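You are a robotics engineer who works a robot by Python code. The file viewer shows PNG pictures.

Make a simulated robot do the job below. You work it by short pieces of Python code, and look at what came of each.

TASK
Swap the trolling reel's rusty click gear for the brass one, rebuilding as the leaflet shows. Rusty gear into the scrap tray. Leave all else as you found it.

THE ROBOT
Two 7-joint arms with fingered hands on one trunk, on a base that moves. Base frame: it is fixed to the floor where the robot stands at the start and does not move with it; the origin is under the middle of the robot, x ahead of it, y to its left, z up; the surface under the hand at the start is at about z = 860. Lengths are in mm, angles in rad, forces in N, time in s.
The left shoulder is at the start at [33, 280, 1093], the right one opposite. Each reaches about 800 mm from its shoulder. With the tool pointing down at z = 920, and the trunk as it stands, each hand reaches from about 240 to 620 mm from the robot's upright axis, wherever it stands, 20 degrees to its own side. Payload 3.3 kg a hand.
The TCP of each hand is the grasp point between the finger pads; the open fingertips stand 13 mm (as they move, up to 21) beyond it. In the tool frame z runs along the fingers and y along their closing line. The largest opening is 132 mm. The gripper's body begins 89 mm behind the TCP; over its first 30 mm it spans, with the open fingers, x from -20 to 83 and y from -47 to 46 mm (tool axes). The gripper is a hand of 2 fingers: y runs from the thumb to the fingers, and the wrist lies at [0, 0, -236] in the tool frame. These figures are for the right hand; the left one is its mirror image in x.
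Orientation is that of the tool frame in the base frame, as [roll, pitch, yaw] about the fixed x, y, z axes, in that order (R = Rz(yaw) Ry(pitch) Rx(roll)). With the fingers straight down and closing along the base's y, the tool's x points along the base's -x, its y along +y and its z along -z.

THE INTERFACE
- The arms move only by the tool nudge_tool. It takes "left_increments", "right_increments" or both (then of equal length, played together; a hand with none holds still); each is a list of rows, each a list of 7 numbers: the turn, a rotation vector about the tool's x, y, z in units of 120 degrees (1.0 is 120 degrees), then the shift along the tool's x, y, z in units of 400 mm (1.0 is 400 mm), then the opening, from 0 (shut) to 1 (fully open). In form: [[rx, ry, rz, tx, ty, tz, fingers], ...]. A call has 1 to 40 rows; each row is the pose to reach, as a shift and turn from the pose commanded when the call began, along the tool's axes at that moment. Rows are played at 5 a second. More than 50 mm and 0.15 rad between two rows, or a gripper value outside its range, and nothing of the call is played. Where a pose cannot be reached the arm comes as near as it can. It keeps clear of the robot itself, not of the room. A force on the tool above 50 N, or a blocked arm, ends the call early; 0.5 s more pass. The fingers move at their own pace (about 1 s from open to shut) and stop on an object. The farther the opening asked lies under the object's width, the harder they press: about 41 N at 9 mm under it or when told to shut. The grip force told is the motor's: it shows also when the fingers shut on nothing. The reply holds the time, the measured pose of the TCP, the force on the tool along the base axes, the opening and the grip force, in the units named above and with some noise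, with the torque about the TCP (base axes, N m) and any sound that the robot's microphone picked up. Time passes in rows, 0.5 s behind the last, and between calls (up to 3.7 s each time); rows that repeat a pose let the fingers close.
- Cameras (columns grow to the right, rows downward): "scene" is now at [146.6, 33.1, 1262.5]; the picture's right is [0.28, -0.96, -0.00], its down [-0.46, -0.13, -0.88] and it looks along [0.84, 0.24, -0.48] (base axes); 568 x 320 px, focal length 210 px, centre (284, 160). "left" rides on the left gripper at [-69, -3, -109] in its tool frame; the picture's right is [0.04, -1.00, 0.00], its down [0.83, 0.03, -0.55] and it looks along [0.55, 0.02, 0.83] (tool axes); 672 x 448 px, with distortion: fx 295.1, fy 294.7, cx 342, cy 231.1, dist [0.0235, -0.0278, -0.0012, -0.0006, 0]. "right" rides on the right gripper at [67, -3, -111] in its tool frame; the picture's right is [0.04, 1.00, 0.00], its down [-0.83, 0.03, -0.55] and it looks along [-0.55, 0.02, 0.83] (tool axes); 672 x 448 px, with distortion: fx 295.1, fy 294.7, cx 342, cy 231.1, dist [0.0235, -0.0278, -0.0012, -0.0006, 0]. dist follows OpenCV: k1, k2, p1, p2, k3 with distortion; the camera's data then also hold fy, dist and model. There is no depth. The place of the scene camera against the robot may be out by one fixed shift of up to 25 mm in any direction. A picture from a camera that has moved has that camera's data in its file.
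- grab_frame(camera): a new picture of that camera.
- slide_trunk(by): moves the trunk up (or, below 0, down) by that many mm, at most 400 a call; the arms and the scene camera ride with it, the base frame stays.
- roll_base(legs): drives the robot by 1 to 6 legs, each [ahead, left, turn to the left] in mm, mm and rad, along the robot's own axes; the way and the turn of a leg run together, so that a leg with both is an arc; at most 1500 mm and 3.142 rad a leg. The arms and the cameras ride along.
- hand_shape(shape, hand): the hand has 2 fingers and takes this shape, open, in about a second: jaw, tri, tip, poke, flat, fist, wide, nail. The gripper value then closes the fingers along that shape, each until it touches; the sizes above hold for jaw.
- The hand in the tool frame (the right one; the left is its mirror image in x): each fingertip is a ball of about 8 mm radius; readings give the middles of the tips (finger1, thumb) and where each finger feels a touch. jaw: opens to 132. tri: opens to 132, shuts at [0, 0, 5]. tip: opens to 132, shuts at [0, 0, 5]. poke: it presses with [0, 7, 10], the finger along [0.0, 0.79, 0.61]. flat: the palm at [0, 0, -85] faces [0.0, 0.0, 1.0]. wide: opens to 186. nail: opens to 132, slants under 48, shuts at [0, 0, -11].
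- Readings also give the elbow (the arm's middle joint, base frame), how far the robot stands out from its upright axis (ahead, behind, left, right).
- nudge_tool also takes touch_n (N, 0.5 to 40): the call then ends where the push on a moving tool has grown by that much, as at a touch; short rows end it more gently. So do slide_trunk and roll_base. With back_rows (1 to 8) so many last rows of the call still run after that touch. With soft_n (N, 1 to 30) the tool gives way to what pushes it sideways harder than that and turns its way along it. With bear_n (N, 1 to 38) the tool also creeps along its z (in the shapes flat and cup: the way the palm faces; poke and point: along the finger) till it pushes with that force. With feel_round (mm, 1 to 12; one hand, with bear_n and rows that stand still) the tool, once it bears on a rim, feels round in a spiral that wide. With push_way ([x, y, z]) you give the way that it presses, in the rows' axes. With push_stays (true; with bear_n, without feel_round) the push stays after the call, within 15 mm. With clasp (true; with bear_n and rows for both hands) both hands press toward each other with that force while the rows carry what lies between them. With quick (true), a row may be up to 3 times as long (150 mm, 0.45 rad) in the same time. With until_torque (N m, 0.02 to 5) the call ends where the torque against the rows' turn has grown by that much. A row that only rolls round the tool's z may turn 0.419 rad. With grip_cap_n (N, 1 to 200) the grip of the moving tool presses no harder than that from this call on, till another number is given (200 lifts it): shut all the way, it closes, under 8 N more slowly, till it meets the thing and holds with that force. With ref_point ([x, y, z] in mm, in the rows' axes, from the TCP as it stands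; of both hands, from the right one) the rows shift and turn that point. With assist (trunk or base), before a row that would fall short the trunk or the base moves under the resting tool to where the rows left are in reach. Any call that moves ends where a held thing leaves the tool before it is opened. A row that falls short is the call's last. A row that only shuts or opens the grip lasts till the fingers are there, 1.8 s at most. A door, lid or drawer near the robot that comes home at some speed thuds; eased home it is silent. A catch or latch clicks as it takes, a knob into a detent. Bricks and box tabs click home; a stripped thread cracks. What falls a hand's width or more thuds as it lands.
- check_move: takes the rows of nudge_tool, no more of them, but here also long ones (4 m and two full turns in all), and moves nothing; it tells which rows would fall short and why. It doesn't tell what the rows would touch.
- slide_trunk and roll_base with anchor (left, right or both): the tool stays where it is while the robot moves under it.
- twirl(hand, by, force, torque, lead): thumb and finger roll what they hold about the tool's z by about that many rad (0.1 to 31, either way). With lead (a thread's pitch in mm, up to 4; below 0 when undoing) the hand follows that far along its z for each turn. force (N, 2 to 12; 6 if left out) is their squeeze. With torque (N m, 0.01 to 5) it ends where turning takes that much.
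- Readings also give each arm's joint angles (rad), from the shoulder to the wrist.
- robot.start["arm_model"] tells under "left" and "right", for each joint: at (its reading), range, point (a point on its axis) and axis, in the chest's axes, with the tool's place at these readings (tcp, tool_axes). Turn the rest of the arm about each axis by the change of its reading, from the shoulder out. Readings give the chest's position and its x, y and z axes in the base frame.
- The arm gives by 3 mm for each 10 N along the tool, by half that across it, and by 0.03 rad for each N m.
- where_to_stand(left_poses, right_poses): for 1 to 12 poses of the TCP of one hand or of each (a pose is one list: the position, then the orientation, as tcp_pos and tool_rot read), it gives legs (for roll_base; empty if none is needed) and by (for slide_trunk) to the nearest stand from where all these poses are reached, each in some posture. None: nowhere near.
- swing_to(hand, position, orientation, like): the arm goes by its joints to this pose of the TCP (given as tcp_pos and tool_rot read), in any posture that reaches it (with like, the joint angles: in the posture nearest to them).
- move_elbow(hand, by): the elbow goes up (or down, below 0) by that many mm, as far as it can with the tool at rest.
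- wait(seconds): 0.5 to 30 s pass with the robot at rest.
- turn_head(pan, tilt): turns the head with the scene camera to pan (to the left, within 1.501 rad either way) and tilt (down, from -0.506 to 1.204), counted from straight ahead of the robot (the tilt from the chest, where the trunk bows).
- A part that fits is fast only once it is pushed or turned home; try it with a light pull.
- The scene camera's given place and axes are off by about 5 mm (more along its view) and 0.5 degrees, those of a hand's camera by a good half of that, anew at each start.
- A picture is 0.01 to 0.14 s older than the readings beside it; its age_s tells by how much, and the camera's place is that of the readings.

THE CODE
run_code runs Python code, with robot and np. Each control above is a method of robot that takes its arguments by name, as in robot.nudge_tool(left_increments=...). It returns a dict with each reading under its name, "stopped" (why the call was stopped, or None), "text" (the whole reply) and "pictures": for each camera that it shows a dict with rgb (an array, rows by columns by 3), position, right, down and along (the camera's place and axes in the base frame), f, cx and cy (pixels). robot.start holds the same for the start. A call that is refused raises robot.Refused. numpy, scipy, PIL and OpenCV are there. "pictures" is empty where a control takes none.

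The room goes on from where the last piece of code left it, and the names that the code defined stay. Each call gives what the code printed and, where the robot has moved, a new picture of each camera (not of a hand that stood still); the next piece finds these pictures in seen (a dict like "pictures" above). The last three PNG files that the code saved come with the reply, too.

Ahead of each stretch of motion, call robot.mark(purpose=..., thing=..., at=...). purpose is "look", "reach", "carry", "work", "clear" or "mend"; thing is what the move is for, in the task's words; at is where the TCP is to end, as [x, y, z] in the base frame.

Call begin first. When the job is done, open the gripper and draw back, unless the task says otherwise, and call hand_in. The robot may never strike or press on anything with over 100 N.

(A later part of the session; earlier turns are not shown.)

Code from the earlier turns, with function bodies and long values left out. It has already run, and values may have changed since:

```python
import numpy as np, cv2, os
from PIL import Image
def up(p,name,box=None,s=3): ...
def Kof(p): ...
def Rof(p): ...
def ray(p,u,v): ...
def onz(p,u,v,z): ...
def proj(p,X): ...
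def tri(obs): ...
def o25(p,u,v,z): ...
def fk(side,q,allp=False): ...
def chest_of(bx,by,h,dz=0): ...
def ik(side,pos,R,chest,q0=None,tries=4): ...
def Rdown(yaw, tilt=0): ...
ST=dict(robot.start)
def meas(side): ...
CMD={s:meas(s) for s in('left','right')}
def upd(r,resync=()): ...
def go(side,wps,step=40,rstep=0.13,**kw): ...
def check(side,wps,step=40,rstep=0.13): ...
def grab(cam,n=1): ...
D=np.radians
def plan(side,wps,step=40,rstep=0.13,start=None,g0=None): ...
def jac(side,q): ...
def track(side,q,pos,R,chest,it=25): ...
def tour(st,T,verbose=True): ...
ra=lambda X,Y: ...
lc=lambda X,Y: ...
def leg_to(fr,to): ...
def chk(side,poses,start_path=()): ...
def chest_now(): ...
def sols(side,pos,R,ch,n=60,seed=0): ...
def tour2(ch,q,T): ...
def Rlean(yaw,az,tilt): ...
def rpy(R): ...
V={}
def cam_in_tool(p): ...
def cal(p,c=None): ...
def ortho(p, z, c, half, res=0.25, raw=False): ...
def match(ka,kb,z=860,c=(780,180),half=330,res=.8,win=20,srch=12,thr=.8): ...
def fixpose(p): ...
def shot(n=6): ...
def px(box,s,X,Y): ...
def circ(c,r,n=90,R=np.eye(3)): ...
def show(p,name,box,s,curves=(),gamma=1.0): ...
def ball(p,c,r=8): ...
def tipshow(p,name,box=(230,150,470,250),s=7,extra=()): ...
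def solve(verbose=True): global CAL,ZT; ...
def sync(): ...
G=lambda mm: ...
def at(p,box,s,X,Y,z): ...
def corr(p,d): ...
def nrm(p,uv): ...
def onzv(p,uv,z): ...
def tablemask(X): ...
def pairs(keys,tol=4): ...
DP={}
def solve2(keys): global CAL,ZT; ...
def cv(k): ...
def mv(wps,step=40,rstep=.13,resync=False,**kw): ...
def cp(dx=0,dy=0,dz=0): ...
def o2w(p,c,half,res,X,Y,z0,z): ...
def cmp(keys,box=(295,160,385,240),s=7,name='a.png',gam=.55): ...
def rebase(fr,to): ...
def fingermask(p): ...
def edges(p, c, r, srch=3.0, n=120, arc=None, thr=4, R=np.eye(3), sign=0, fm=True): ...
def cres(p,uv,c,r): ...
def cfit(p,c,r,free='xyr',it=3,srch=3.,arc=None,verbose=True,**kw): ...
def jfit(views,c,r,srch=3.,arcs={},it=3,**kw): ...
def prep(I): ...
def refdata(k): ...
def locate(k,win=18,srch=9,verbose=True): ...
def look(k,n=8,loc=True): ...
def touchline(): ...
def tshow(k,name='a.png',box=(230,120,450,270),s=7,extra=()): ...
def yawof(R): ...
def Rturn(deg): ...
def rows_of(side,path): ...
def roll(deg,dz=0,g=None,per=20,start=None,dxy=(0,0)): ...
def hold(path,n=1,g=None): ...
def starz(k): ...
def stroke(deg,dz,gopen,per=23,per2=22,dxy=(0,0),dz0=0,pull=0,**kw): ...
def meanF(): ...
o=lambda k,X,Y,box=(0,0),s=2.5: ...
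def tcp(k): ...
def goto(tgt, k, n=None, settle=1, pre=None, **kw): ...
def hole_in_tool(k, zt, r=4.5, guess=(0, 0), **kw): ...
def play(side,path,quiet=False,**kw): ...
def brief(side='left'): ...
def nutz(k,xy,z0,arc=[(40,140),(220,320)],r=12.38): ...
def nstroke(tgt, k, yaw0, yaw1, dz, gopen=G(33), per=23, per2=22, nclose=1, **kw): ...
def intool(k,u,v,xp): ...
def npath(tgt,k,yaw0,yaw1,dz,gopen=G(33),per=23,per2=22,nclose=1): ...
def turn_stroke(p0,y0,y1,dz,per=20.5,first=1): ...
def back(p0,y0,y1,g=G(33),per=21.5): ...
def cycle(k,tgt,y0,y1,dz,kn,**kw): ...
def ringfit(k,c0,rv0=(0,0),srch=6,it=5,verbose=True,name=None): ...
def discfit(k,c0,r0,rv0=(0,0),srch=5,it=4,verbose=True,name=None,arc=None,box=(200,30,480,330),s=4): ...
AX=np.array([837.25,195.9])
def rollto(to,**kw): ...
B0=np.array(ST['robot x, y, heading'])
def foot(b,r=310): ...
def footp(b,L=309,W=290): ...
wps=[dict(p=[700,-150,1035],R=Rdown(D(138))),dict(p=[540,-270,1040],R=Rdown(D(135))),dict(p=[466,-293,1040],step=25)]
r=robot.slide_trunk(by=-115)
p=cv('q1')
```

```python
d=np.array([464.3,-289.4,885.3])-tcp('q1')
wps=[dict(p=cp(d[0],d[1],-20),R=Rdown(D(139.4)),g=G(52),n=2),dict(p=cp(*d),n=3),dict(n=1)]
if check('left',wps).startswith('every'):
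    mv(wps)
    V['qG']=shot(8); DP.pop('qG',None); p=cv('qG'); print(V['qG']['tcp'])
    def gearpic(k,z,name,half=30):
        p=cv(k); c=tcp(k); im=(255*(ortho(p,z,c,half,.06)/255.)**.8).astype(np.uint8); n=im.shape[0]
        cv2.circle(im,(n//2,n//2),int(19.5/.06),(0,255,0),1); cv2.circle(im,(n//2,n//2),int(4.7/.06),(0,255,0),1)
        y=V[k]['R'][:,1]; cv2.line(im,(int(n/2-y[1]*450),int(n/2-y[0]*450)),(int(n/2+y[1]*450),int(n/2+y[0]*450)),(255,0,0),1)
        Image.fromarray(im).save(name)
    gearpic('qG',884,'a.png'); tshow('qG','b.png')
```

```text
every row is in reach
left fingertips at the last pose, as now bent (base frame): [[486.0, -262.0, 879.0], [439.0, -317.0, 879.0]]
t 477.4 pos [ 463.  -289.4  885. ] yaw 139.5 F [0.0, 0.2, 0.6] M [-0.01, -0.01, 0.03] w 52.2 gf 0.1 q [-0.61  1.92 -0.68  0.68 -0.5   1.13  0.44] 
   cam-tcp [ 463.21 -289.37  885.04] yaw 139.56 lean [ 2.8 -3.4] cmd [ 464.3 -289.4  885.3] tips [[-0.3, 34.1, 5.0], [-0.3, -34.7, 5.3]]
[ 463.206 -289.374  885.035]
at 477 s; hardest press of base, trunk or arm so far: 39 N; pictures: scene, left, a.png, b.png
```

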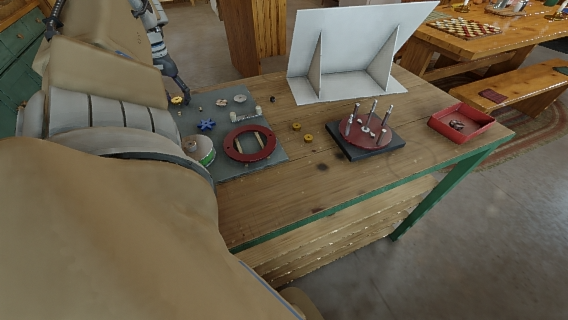

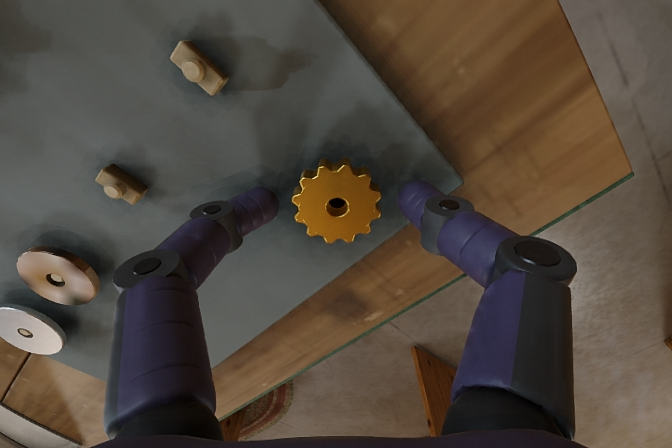

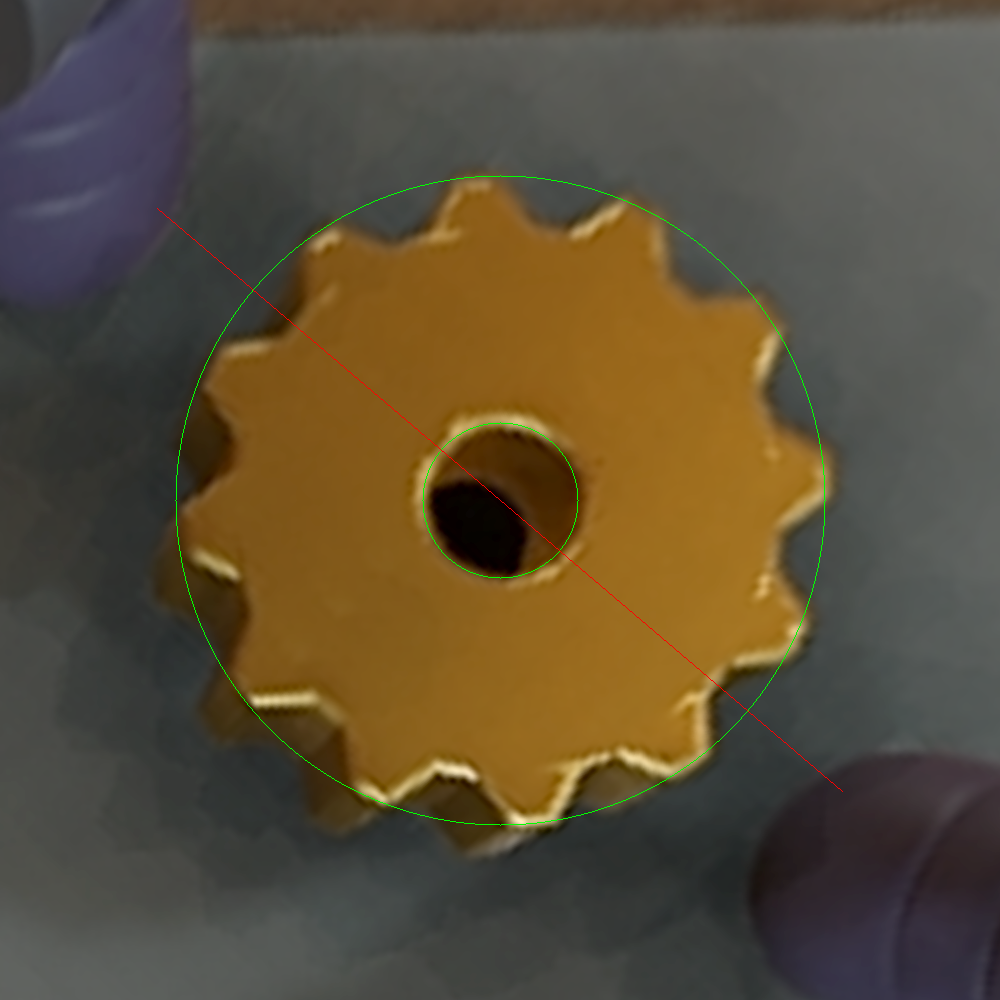

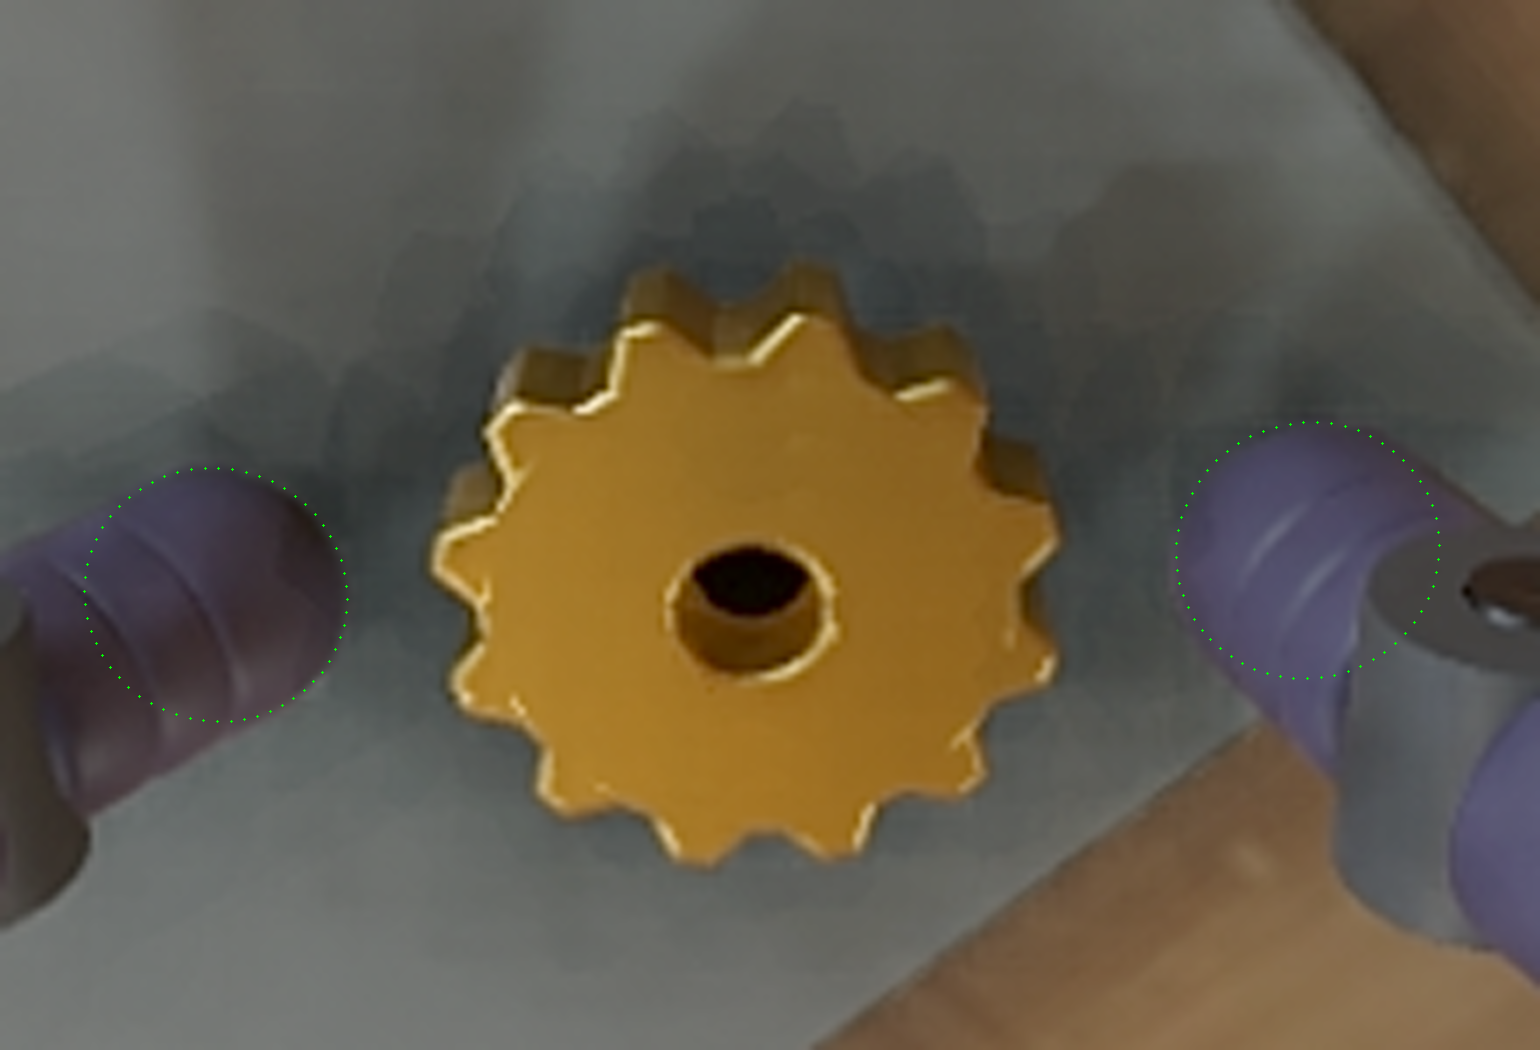

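```python
mv([dict(g=0,n=1),dict(n=1)],grip_cap_n=8); touchline()
V['qH']=shot(4); DP.pop('qH',None)
if ST['left_finger_force']>5 and ST['left_gripper_width']>26:
    robot.mark(purpose='carry',thing='brass gear',at=[*AX,904])
    mv([dict(p=cp(0,0,8),n=2),dict(p=cp(2,0,30),n=2)]); touchline()
    V['qL']=shot(4); DP.pop('qL',None)
    cmp(['qG','qH','qL'],box=(280,145,400,255),s=4,name='a.png',gam=.8)
    print(robot.check_move(left_increments=rows_of('left',plan('left',[dict(p=[560,-240,935]),dict(p=[700,-150,935]),dict(p=[832,-40,935])])))['text'])
```

```text
t 478.9 pos [ 462.9 -289.3  884.9] yaw 139.5 F [-0.9, 0.4, 0.3] M [0.0, 0.02, -0.01] w 32.7 gf 7.8 q [-0.61  1.92 -0.68  0.68 -0.5   1.12  0.44] 
   | left_mean force: [0.06, -0.07, -0.1]
   cam-tcp [ 463.08 -289.29  884.98] yaw 139.54 lean [ 2.5 -2.7] cmd [ 464.3 -289.4  885.3] tips [[-0.9, 24.2, 5.3], [0.7, -23.0, 4.5]]
['left_touch: [[0.0, 17.8, 4.8], [-0.7, -17.6, 4.0]]']
t 480.3 pos [ 465.3 -289.1  915.4] yaw 139.5 F [0.0, 0.3, -0.6] M [0.01, -0.02, 0.03] w 32.7 gf 8.2 q [-0.52  1.98 -0.75  0.69 -0.56  1.17  0.39] 
   cam-tcp [ 464.06 -289.28  915.85] yaw 139.54 lean [ 0.4 -3.6] cmd [ 466.3 -289.4  915.3] tips [[-0.9, 24.2, 5.3], [0.7, -23.0, 4.5]]
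['left_touch: [[0.5, 18.3, 4.4], [-0.1, -17.6, 3.6]]']
every row is in reach
left fingertips at the last pose, as now bent (base frame): [[846.0, -21.0, 928.0], [814.0, -58.0, 929.0]]
at 480 s; hardest press of base, trunk or arm so far: 39 N; pictures: scene, left, a.png
```

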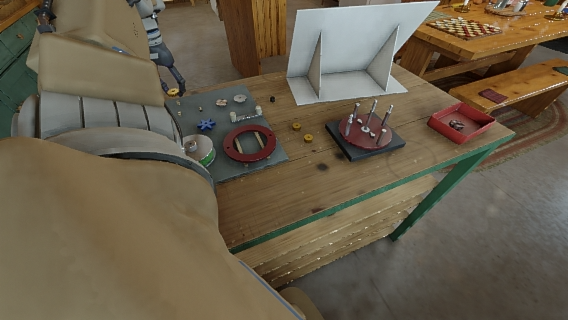

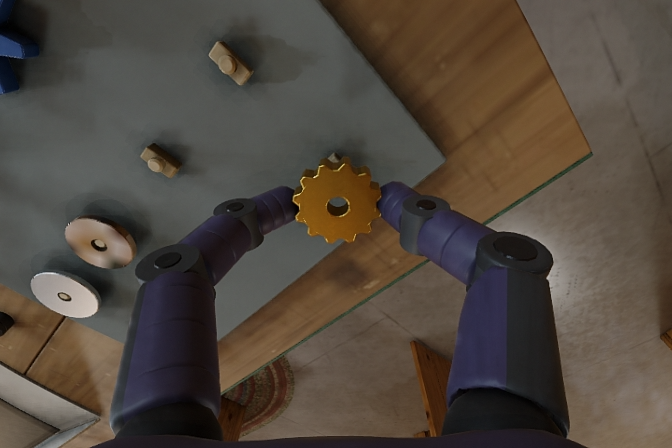

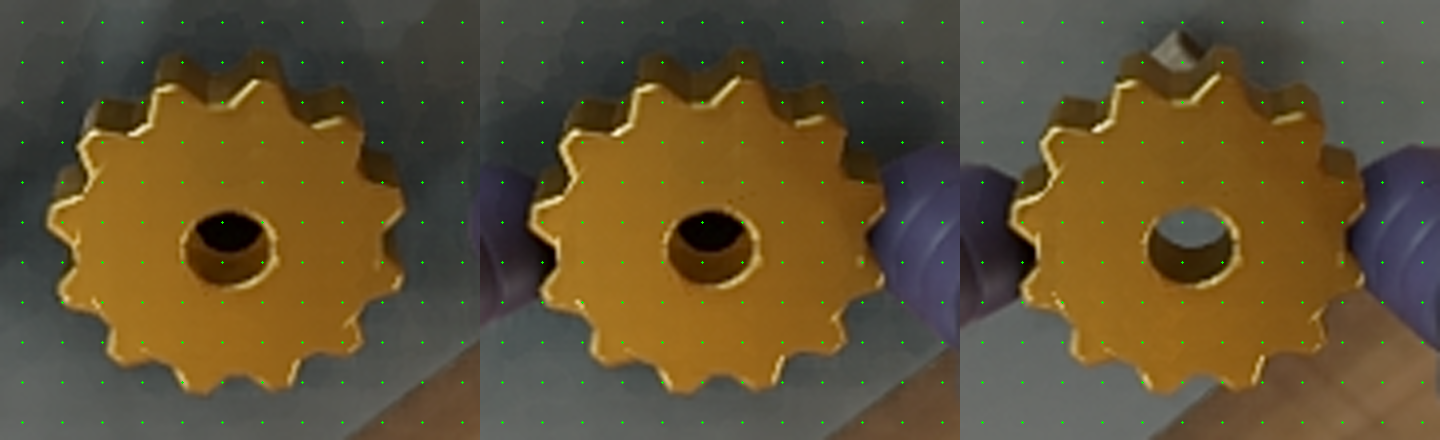

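```python
r=robot.slide_trunk(by=115); upd(r); brief(); print(ST['chest position'])
pm=shot(1); CMD['left']=(pm['tcp'].copy(),CMD['left'][1]); CMD['right']=meas('right')
f,Rz=rebase(B0,np.array(ST['robot x, y, heading'])); tg=f([*AX,1022]); print(tg)
wps=[dict(p=[560,-245,1030]),dict(p=[720,-130,1025],R=Rdown(D(143))),dict(p=tg,R=Rz@Rdown(D(146)))]
if ST['left_finger_force']>5 and ST['left_gripper_width']>26 and check('left',wps).startswith('every'):
    mv(wps,step=42); rollto(B0); touchline()
    p=look('q2',8); tshow('q2','a.png')
```

```text
t 482.2 pos [ 463.5 -289.2 1027.7] yaw 139.5 F [-0.6, 0.0, 0.4] M [0.03, 0.02, 0.03] w 32.7 gf 8.1 q [-0.55  1.99 -0.77  0.71 -0.51  1.17  0.45] 
[1279.7, -233.8, 1262.0]
[ 833.851   -8.783 1022.   ]
every row is in reach
left fingertips at the last pose, as now bent (base frame): [[846.0, 12.0, 1018.0], [819.0, -27.0, 1019.0]]
t 485.6 pos [ 833.    -7.9 1020.9] yaw 145.9 F [0.1, -0.7, -0.5] M [-0.01, 0.02, -0.02] w 32.4 gf 8.1 q [-0.62  2.38  0.42  2.09 -0.93  0.36  1.79] 
   cam-tcp [ 832.66   -4.97 1020.89] yaw 145.88 lean [ 2.9 -4.4] cmd [ 833.85   -8.78 1022.  ] tips [[-0.9, 24.2, 5.3], [0.7, -23.0, 4.5]]
t 488.3 pos [ 836.6  194.1 1020.4] yaw 146.0 F [-1.0, -0.3, 0.4] M [-0.05, 0.01, 0.02] w 32.4 gf 8.2 q [-0.61  2.38  0.42  2.09 -0.93  0.36  1.79] 
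base [1288.9    -38.7      1.824] cmd [ 835.4  193.4 1022. ] yaw 146.0
['left_touch: [[0.1, 18.2, 5.7], [-0.4, -17.7, 4.3]]']
loc q2 n 93 tcp [ 837.06  193.5  1021.23] yaw 146.04 lean [ 0.7 -2.5] d [-1.3  0.3  0.3  0.5  1.9  0.1] sd [0.2  0.2  0.11] res 0.16
at 488 s; hardest press of base, trunk or arm so far: 39 N; pictures: scene, right, left, a.png
```

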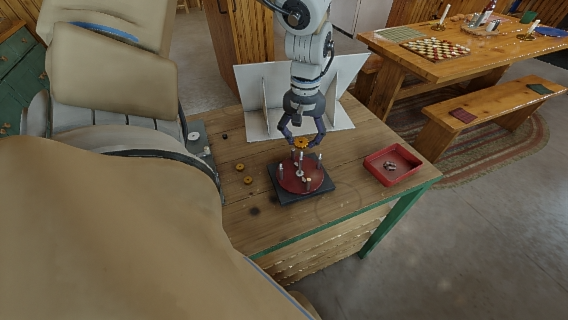

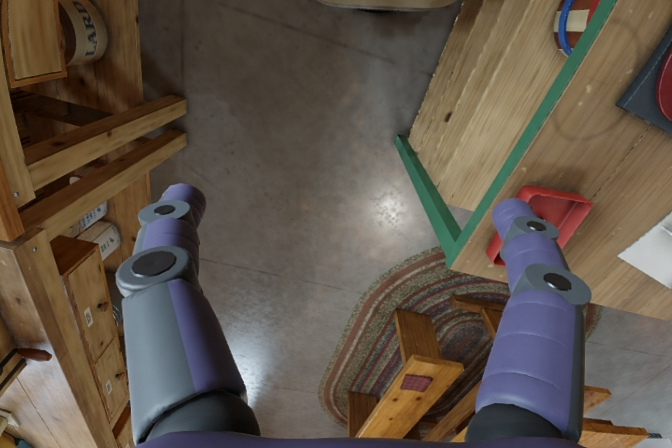

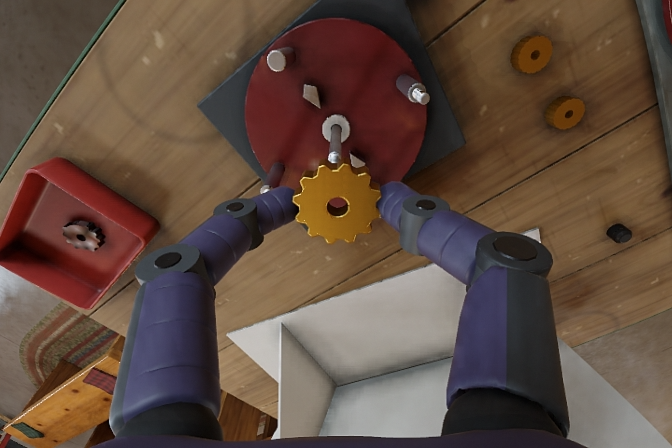

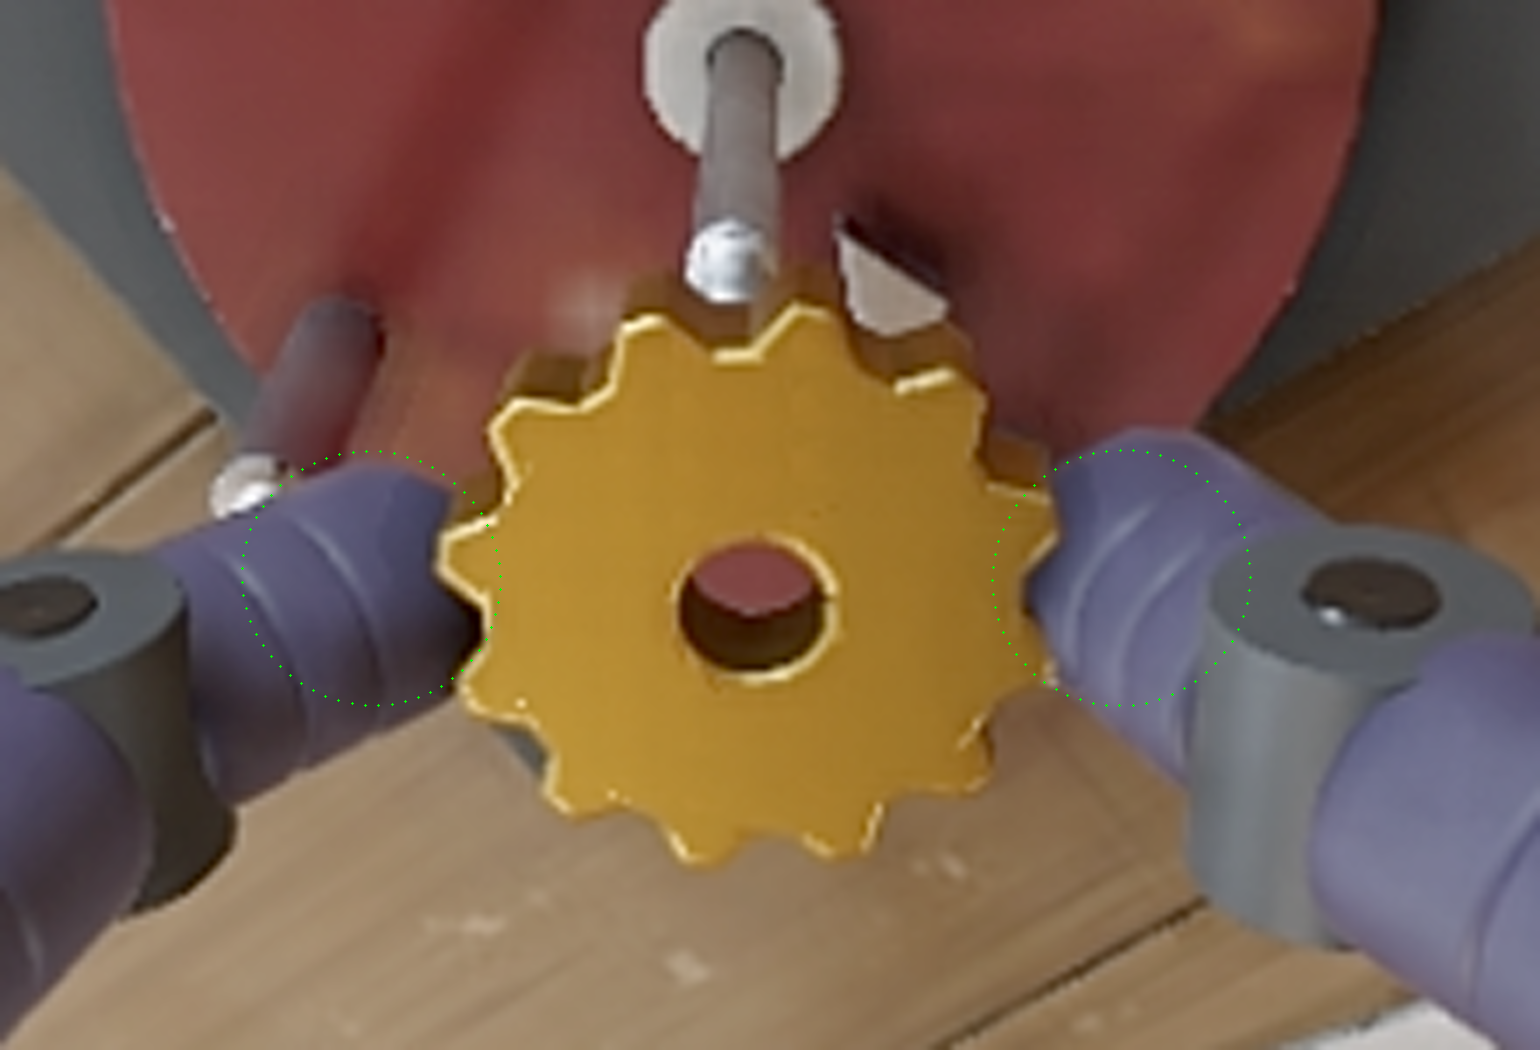

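```python
ax=jfit({k:cv(k) for k in('g0','g1','gG','gL','gM','s0','s1','sH','r1','rG')},[837.2,195.9,986.2],3.0,srch=2.5)
for k in('g0','g1','gG','gL','gM','s1','sH','rG'): cfit(cv(k),ax[:3],ax[3],'xy',srch=2)
for k in('g0','g1','gM','gN','q2'): cfit(cv(k),[837.2,196.2,888.9],72,'xy')
for zt in(0,1,2): print(zt,hole_in_tool('q2',zt,4.7))
```

```text
jfit [837.17 196.09 985.62   2.98] mad [0.08, 0.06, 0.09, 0.06, 0.15, 0.17, 0.12, 0.2, 0.07, 0.1]
fit {'x': 837.15, 'y': 196.06, 'z': 985.62, 'r': 2.98} n 91 mad 0.06
fit {'x': 837.26, 'y': 196.0, 'z': 985.62, 'r': 2.98} n 109 mad 0.05
fit {'x': 837.13, 'y': 195.97, 'z': 985.62, 'r': 2.98} n 117 mad 0.05
fit {'x': 837.15, 'y': 196.02, 'z': 985.62, 'r': 2.98} n 104 mad 0.04
fit {'x': 837.22, 'y': 195.9, 'z': 985.62, 'r': 2.98} n 92 mad 0.05
fit {'x': 837.14, 'y': 196.25, 'z': 985.62, 'r': 2.98} n 101 mad 0.08
fit {'x': 837.31, 'y': 196.34, 'z': 985.62, 'r': 2.98} n 89 mad 0.05
fit {'x': 837.18, 'y': 196.23, 'z': 985.62, 'r': 2.98} n 113 mad 0.04
fit {'x': 837.26, 'y': 196.34, 'z': 888.9, 'r': 72.0} n 107 mad 0.16
fit {'x': 837.18, 'y': 196.18, 'z': 888.9, 'r': 72.0} n 84 mad 0.08
fit {'x': 837.18, 'y': 196.19, 'z': 888.9, 'r': 72.0} n 96 mad 0.10
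fit {'x': 837.24, 'y': 196.42, 'z': 888.9, 'r': 72.0} n 90 mad 0.14
fit {'x': 837.31, 'y': 196.42, 'z': 888.9, 'r': 72.0} n 87 mad 0.16
0 (array([-0.682,  0.093, -0.   ]), np.float64(4.576897699658286))
1 (array([-0.126,  0.133,  1.   ]), np.float64(4.618229342942313))
2 (array([0.431, 0.174, 2.   ]), np.float64(4.659348248438221))
at 488 s; hardest press of base, trunk or arm so far: 39 N; pictures: none, as the robot has not moved
```

```python
AX=np.array([837.18,196.05])
def over(k,hole,z,c=None):
    c=AX if c is None else c; R=corr(V[k],DP.get(k,np.zeros(6)))['R']; o=R@np.array(hole,float); return np.array([c[0]-o[0],c[1]-o[1],z])
hq=[-.13,.13,9]
d=over('q2',hq,997.5)-tcp('q2')
mv([dict(p=cp(d[0],d[1],d[2]+6),n=2),dict(p=cp(*d),n=1),dict(n=1)])
look('q3',6); d=over('q3',hq,997.5)-tcp('q3'); print('corr',d)
if np.linalg.norm(d[:2])<2.5:
    mv([dict(p=cp(d[0],d[1],d[2]-1),n=1),dict(p=cp(d[0],d[1],d[2]-15),step=2.4)],touch_n=2); touchline()
    look('q4',6); print(over('q4',hq,0)[:2]-tcp('q4')[:2])
    cmp(['q3','q4'],box=(280,140,400,260),s=6,name='a.png',gam=.8)
```

```text
t 489.3 pos [836.5 196.5 997.9] yaw 146.0 F [0.1, -0.5, -0.7] M [0.03, -0.04, 0.03] w 32.4 gf 8.3 q [-0.72  2.35  0.47  2.07 -0.94  0.3   1.78] 
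   cam-tcp [836.71 197.08 997.68] yaw 146.02 lean [ 2.4 -5.5] cmd [835.38 195.94 998.27] tips [[-0.9, 24.2, 5.3], [0.7, -23.0, 4.5]]
loc q3 n 81 tcp [836.91 196.07 997.88] yaw 146.04 lean [ 1.7 -4. ] d [ 0.2 -1.   0.2  1.5  0.6  0.3] sd [0.16 0.19 0.1 ] res 0.18
corr [ 0.072 -0.021 -0.378]
t 491.5 pos [836.6 195.3 983. ] yaw 146.0 F [-0.5, 2.8, -0.1] M [0.01, 0.0, -0.01] w 32.4 gf 8.4 q [-0.76  2.35  0.46  2.07 -0.92  0.25  1.78] STOP stopped in row 7 (left hand): the force on the tool changed by as much as was asked; the commanded pose now li
   cam-tcp [836.74 194.62 982.42] yaw 146.02 lean [ 0.8 -4.2] cmd [835.45 195.92 983.  ] tips [[-0.9, 24.2, 5.3], [0.7, -23.0, 4.5]]
['left_touch: [[-0.3, 18.9, 5.3], [0.2, -18.1, 3.9]]']
loc q4 n 75 tcp [836.42 195.31 982.28] yaw 146.03 lean [ 2.3 -2.4] d [-0.3  0.7 -0.1  1.8 -1.5  0.2] sd [0.15 0.18 0.1 ] res 0.17
[0.558 0.725]
at 492 s; hardest press of base, trunk or arm so far: 39 N; pictures: scene, left, a.png
```

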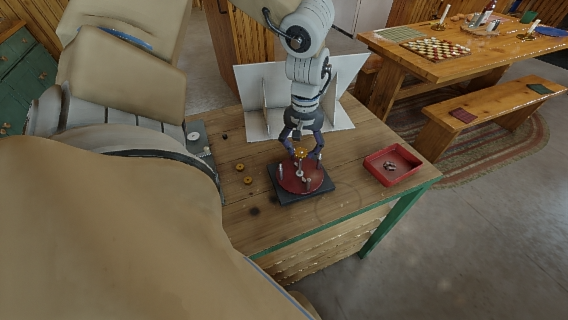

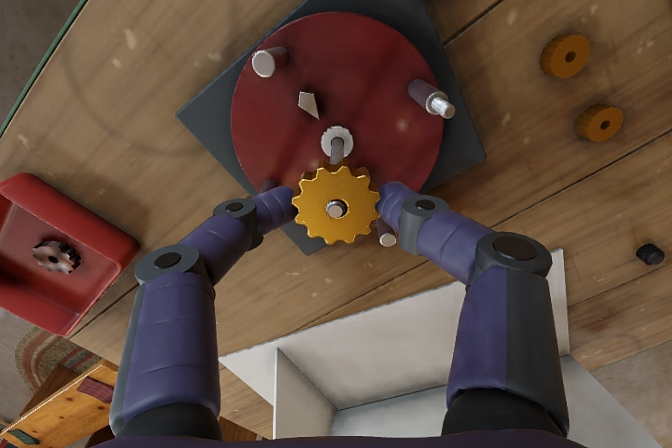

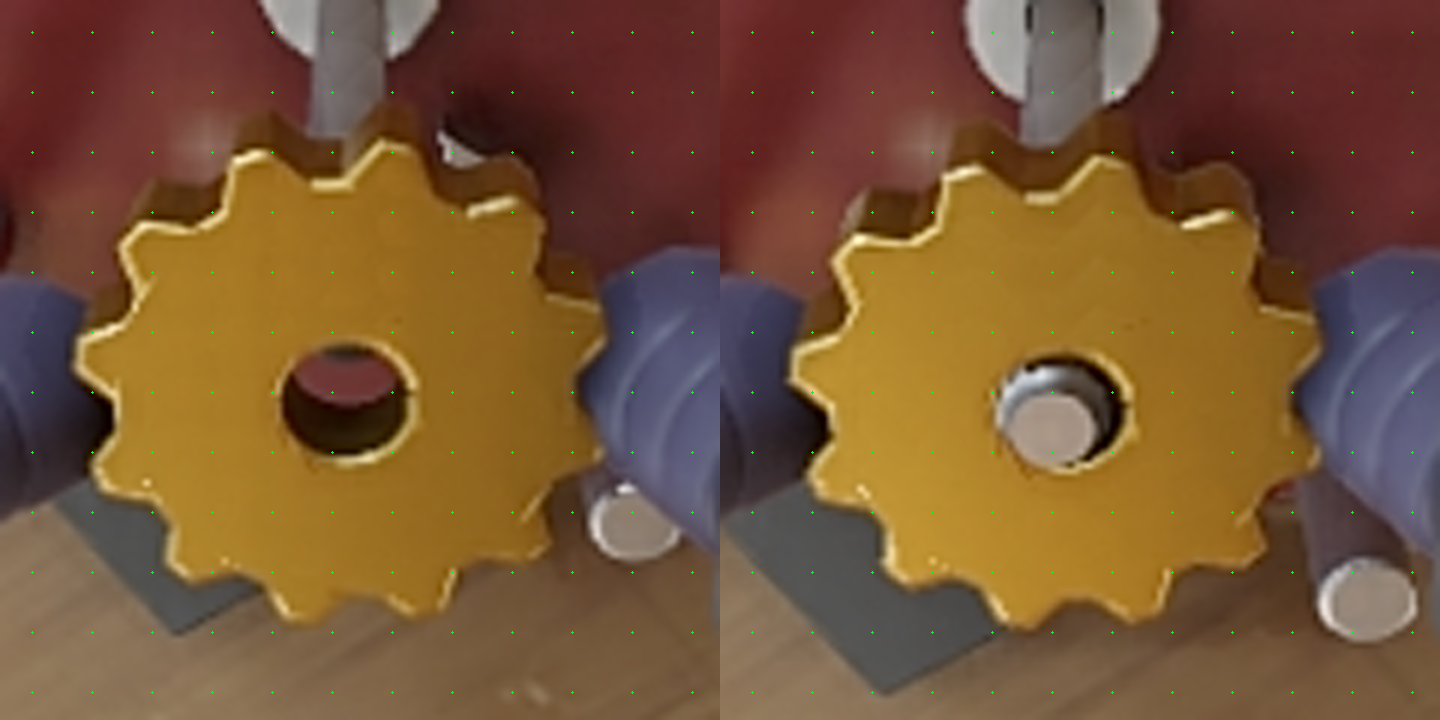

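```python
mv([dict(p=cp(.5,1.3,-2),n=1),dict(p=cp(.5,1.3,-34),step=8),dict(n=1)]); touchline()
look('q5',4); d=over('q5',hq,914)-tcp('q5'); print('corr',d)
F=np.array(ST['left_wrist_force'])
if np.abs(F).max()<4:
    e=d[:2]+.2*F[:2]*(np.abs(F[:2])>1)
    mv([dict(p=cp(e[0],e[1],-4),n=1),dict(p=cp(e[0],e[1],d[2]),step=8),dict(n=1)]); touchline()
    look('q6',4); print(over('q6',hq,0)[:2]-tcp('q6')[:2])
    cmp(['q5','q6'],box=(260,110,420,280),s=5,name='a.png',gam=.8)
```

```text
t 492.9 pos [837.5 196.2 947.7] yaw 146.0 F [-1.6, 0.6, 0.3] M [0.04, -0.02, 0.01] w 32.4 gf 7.7 q [-0.88  2.36  0.46  2.03 -0.86  0.18  1.78] 
   cam-tcp [837.52 196.7  948.68] yaw 146.08 lean [ 1.1 -4.8] cmd [835.95 197.22 949.  ] tips [[-0.9, 24.2, 5.3], [0.7, -23.0, 4.5]]
['left_touch: [[0.8, 18.3, 4.8], [-0.2, -17.5, 3.5]]']
loc q5 n 52 tcp [837.04 196.91 948.38] yaw 146.03 lean [ 1.7 -4. ] d [-0.5  0.2 -0.3  0.8 -0.6 -0.8] sd [0.15 0.15 0.1 ] res 0.16
corr [ -0.053  -0.855 -34.384]
t 495.0 pos [836.8 195.7 913.9] yaw 146.0 F [-1.7, 2.2, -1.7] M [0.01, 0.0, 0.01] w 32.4 gf 7.8 q [-1.    2.37  0.45  2.   -0.79  0.1   1.76] 
   cam-tcp [837.12 194.59 913.46] yaw 146.10 lean [ 2.1 -3.8] cmd [835.58 196.36 914.62] tips [[-0.9, 24.2, 5.3], [0.7, -23.0, 4.5]]
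['left_touch: [[-0.3, 17.8, 4.2], [0.0, -17.9, 4.6]]']
loc q6 n 33 tcp [837.18 195.85 914.38] yaw 146.07 lean [ 1.6 -1.9] d [ 0.1  1.3  0.9  1.9  0.6 -0.6] sd [0.19 0.17 0.13] res 0.28
[-0.193  0.179]
at 495 s; hardest press of base, trunk or arm so far: 39 N; pictures: scene, left, a.png
```

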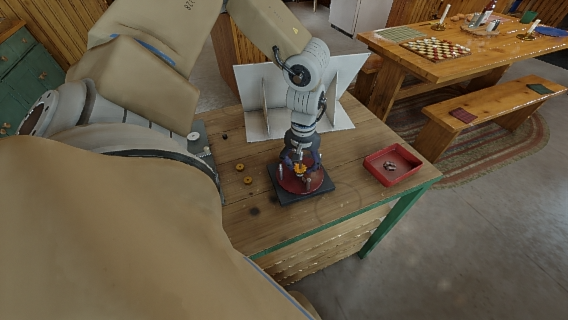

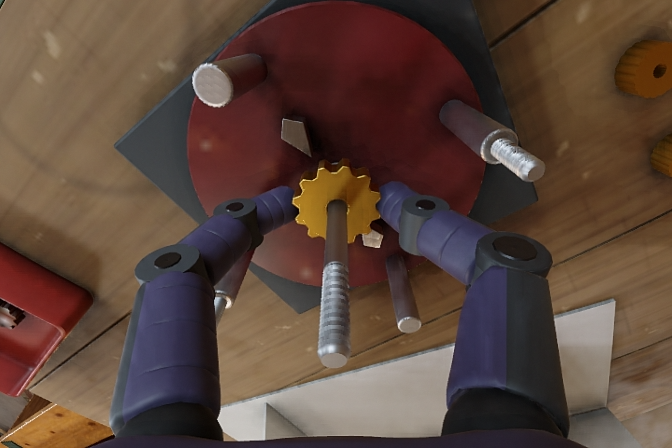

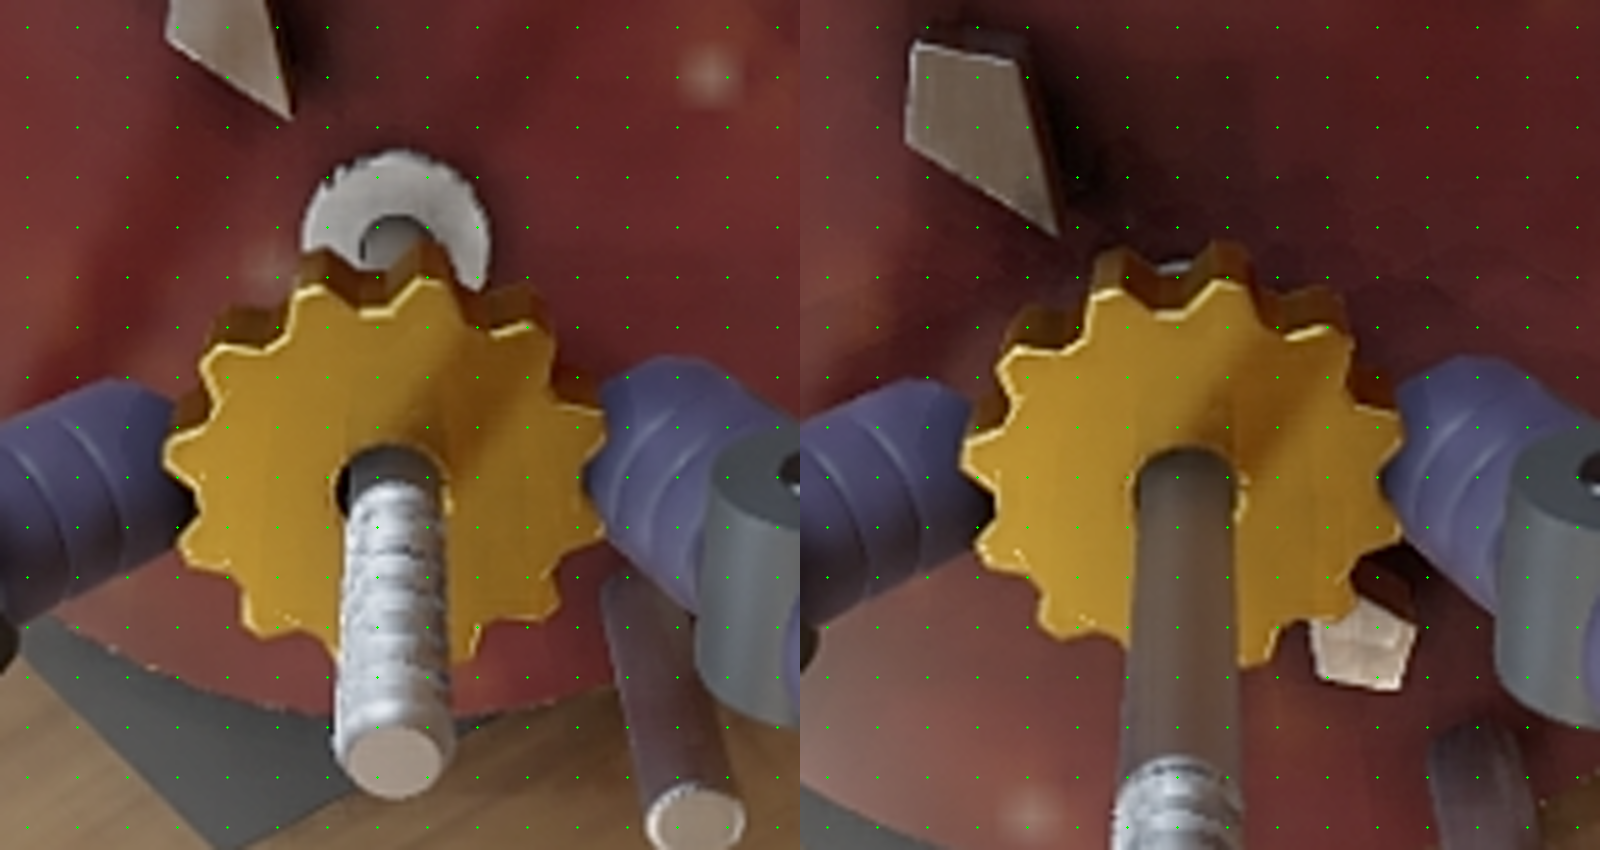

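```python
mv([dict(p=cp(-.7,.8,-2),n=1),dict(p=cp(-.7,.8,-11.5),step=1.9)],touch_n=3); touchline()
look('q7',4); tshow('q7','a.png')
```

```text
t 497.0 pos [836.3 196.2 905.2] yaw 146.0 F [-0.2, -0.5, -0.7] M [-0.01, 0.01, 0.01] w 32.7 gf 8.0 q [-1.03  2.37  0.45  1.98 -0.77  0.08  1.76] STOP stopped in row 6 (left hand): the force on the tool changed by as much as was asked; the commanded pose now li
   cam-tcp [835.39 195.18 903.45] yaw 146.11 lean [ 1.9 -2. ] cmd [834.88 197.16 905.2 ] tips [[-0.9, 24.2, 5.3], [0.7, -23.0, 4.5]]
['left_touch: [[-0.2, 18.3, 4.8], [0.5, -17.9, 4.1]]']
loc q7 n 23 tcp [836.67 196.04 904.28] yaw 146.04 lean [ 2.6 -1.4] d [ 1.3  0.9  0.8  0.5 -0.7 -1.2] sd [0.18 0.18 0.11] res 0.22
at 497 s; hardest press of base, trunk or arm so far: 39 N; pictures: scene, left, a.png
```

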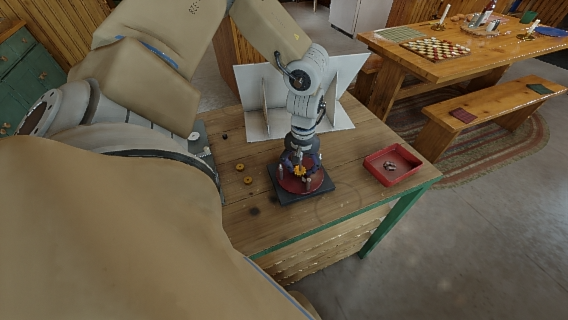

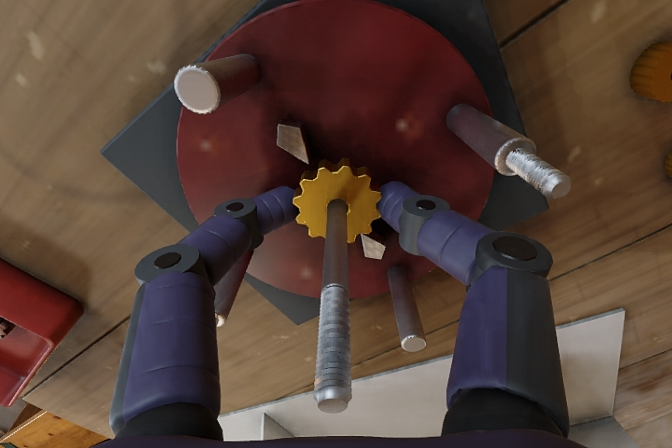

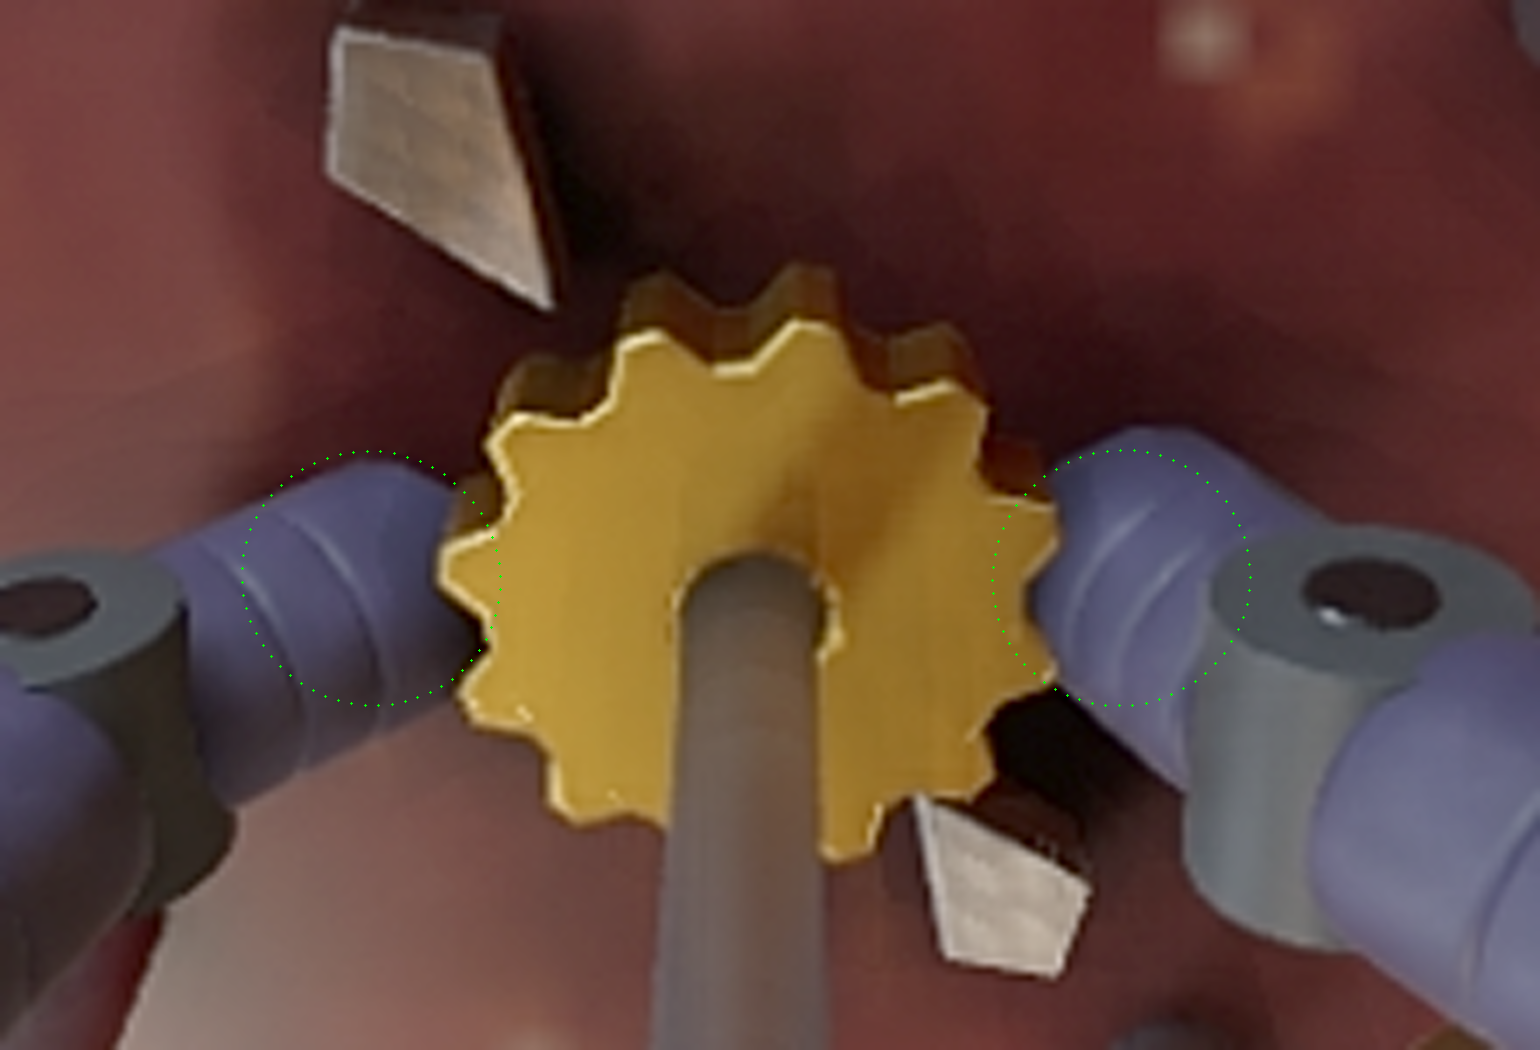

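```python
robot.mark(purpose='clear',thing='brass gear',at=[*AX,1012])
mv([dict(p=cp(0,0,.5),n=1),dict(g=G(48),n=1),dict(p=cp(0,0,14),n=1),dict(n=1)])
p=look('q8',6)
Image.fromarray((255*(ortho(p,900,AX,45,.09)/255.)**.65).astype(np.uint8)).save('a.png')
cmp(['g1','q8'],box=(270,120,410,260),s=5,name='b.png',gam=.7)
```

```text
t 498.8 pos [836.8 196.6 917.6] yaw 146.0 F [-0.3, 0.3, -0.1] M [-0.03, -0.02, -0.01] w 48.8 gf 0.1 q [-0.98  2.37  0.45  2.   -0.8   0.11  1.76] 
   cam-tcp [835.46 196.21 918.59] yaw 146.10 lean [ 0.7 -2.7] cmd [834.88 197.16 919.2 ] tips [[0.3, 32.3, 5.7], [0.5, -33.5, 4.2]]
loc q8 n 40 tcp [836.2  196.63 918.44] yaw 146.06 lean [ 2.7 -2.8] d [ 0.7  0.4 -0.2 -0.1 -2.  -0.6] sd [0.16 0.14 0.1 ] res 0.27
at 499 s; hardest press of base, trunk or arm so far: 39 N; pictures: scene, left, a.png, b.png
```

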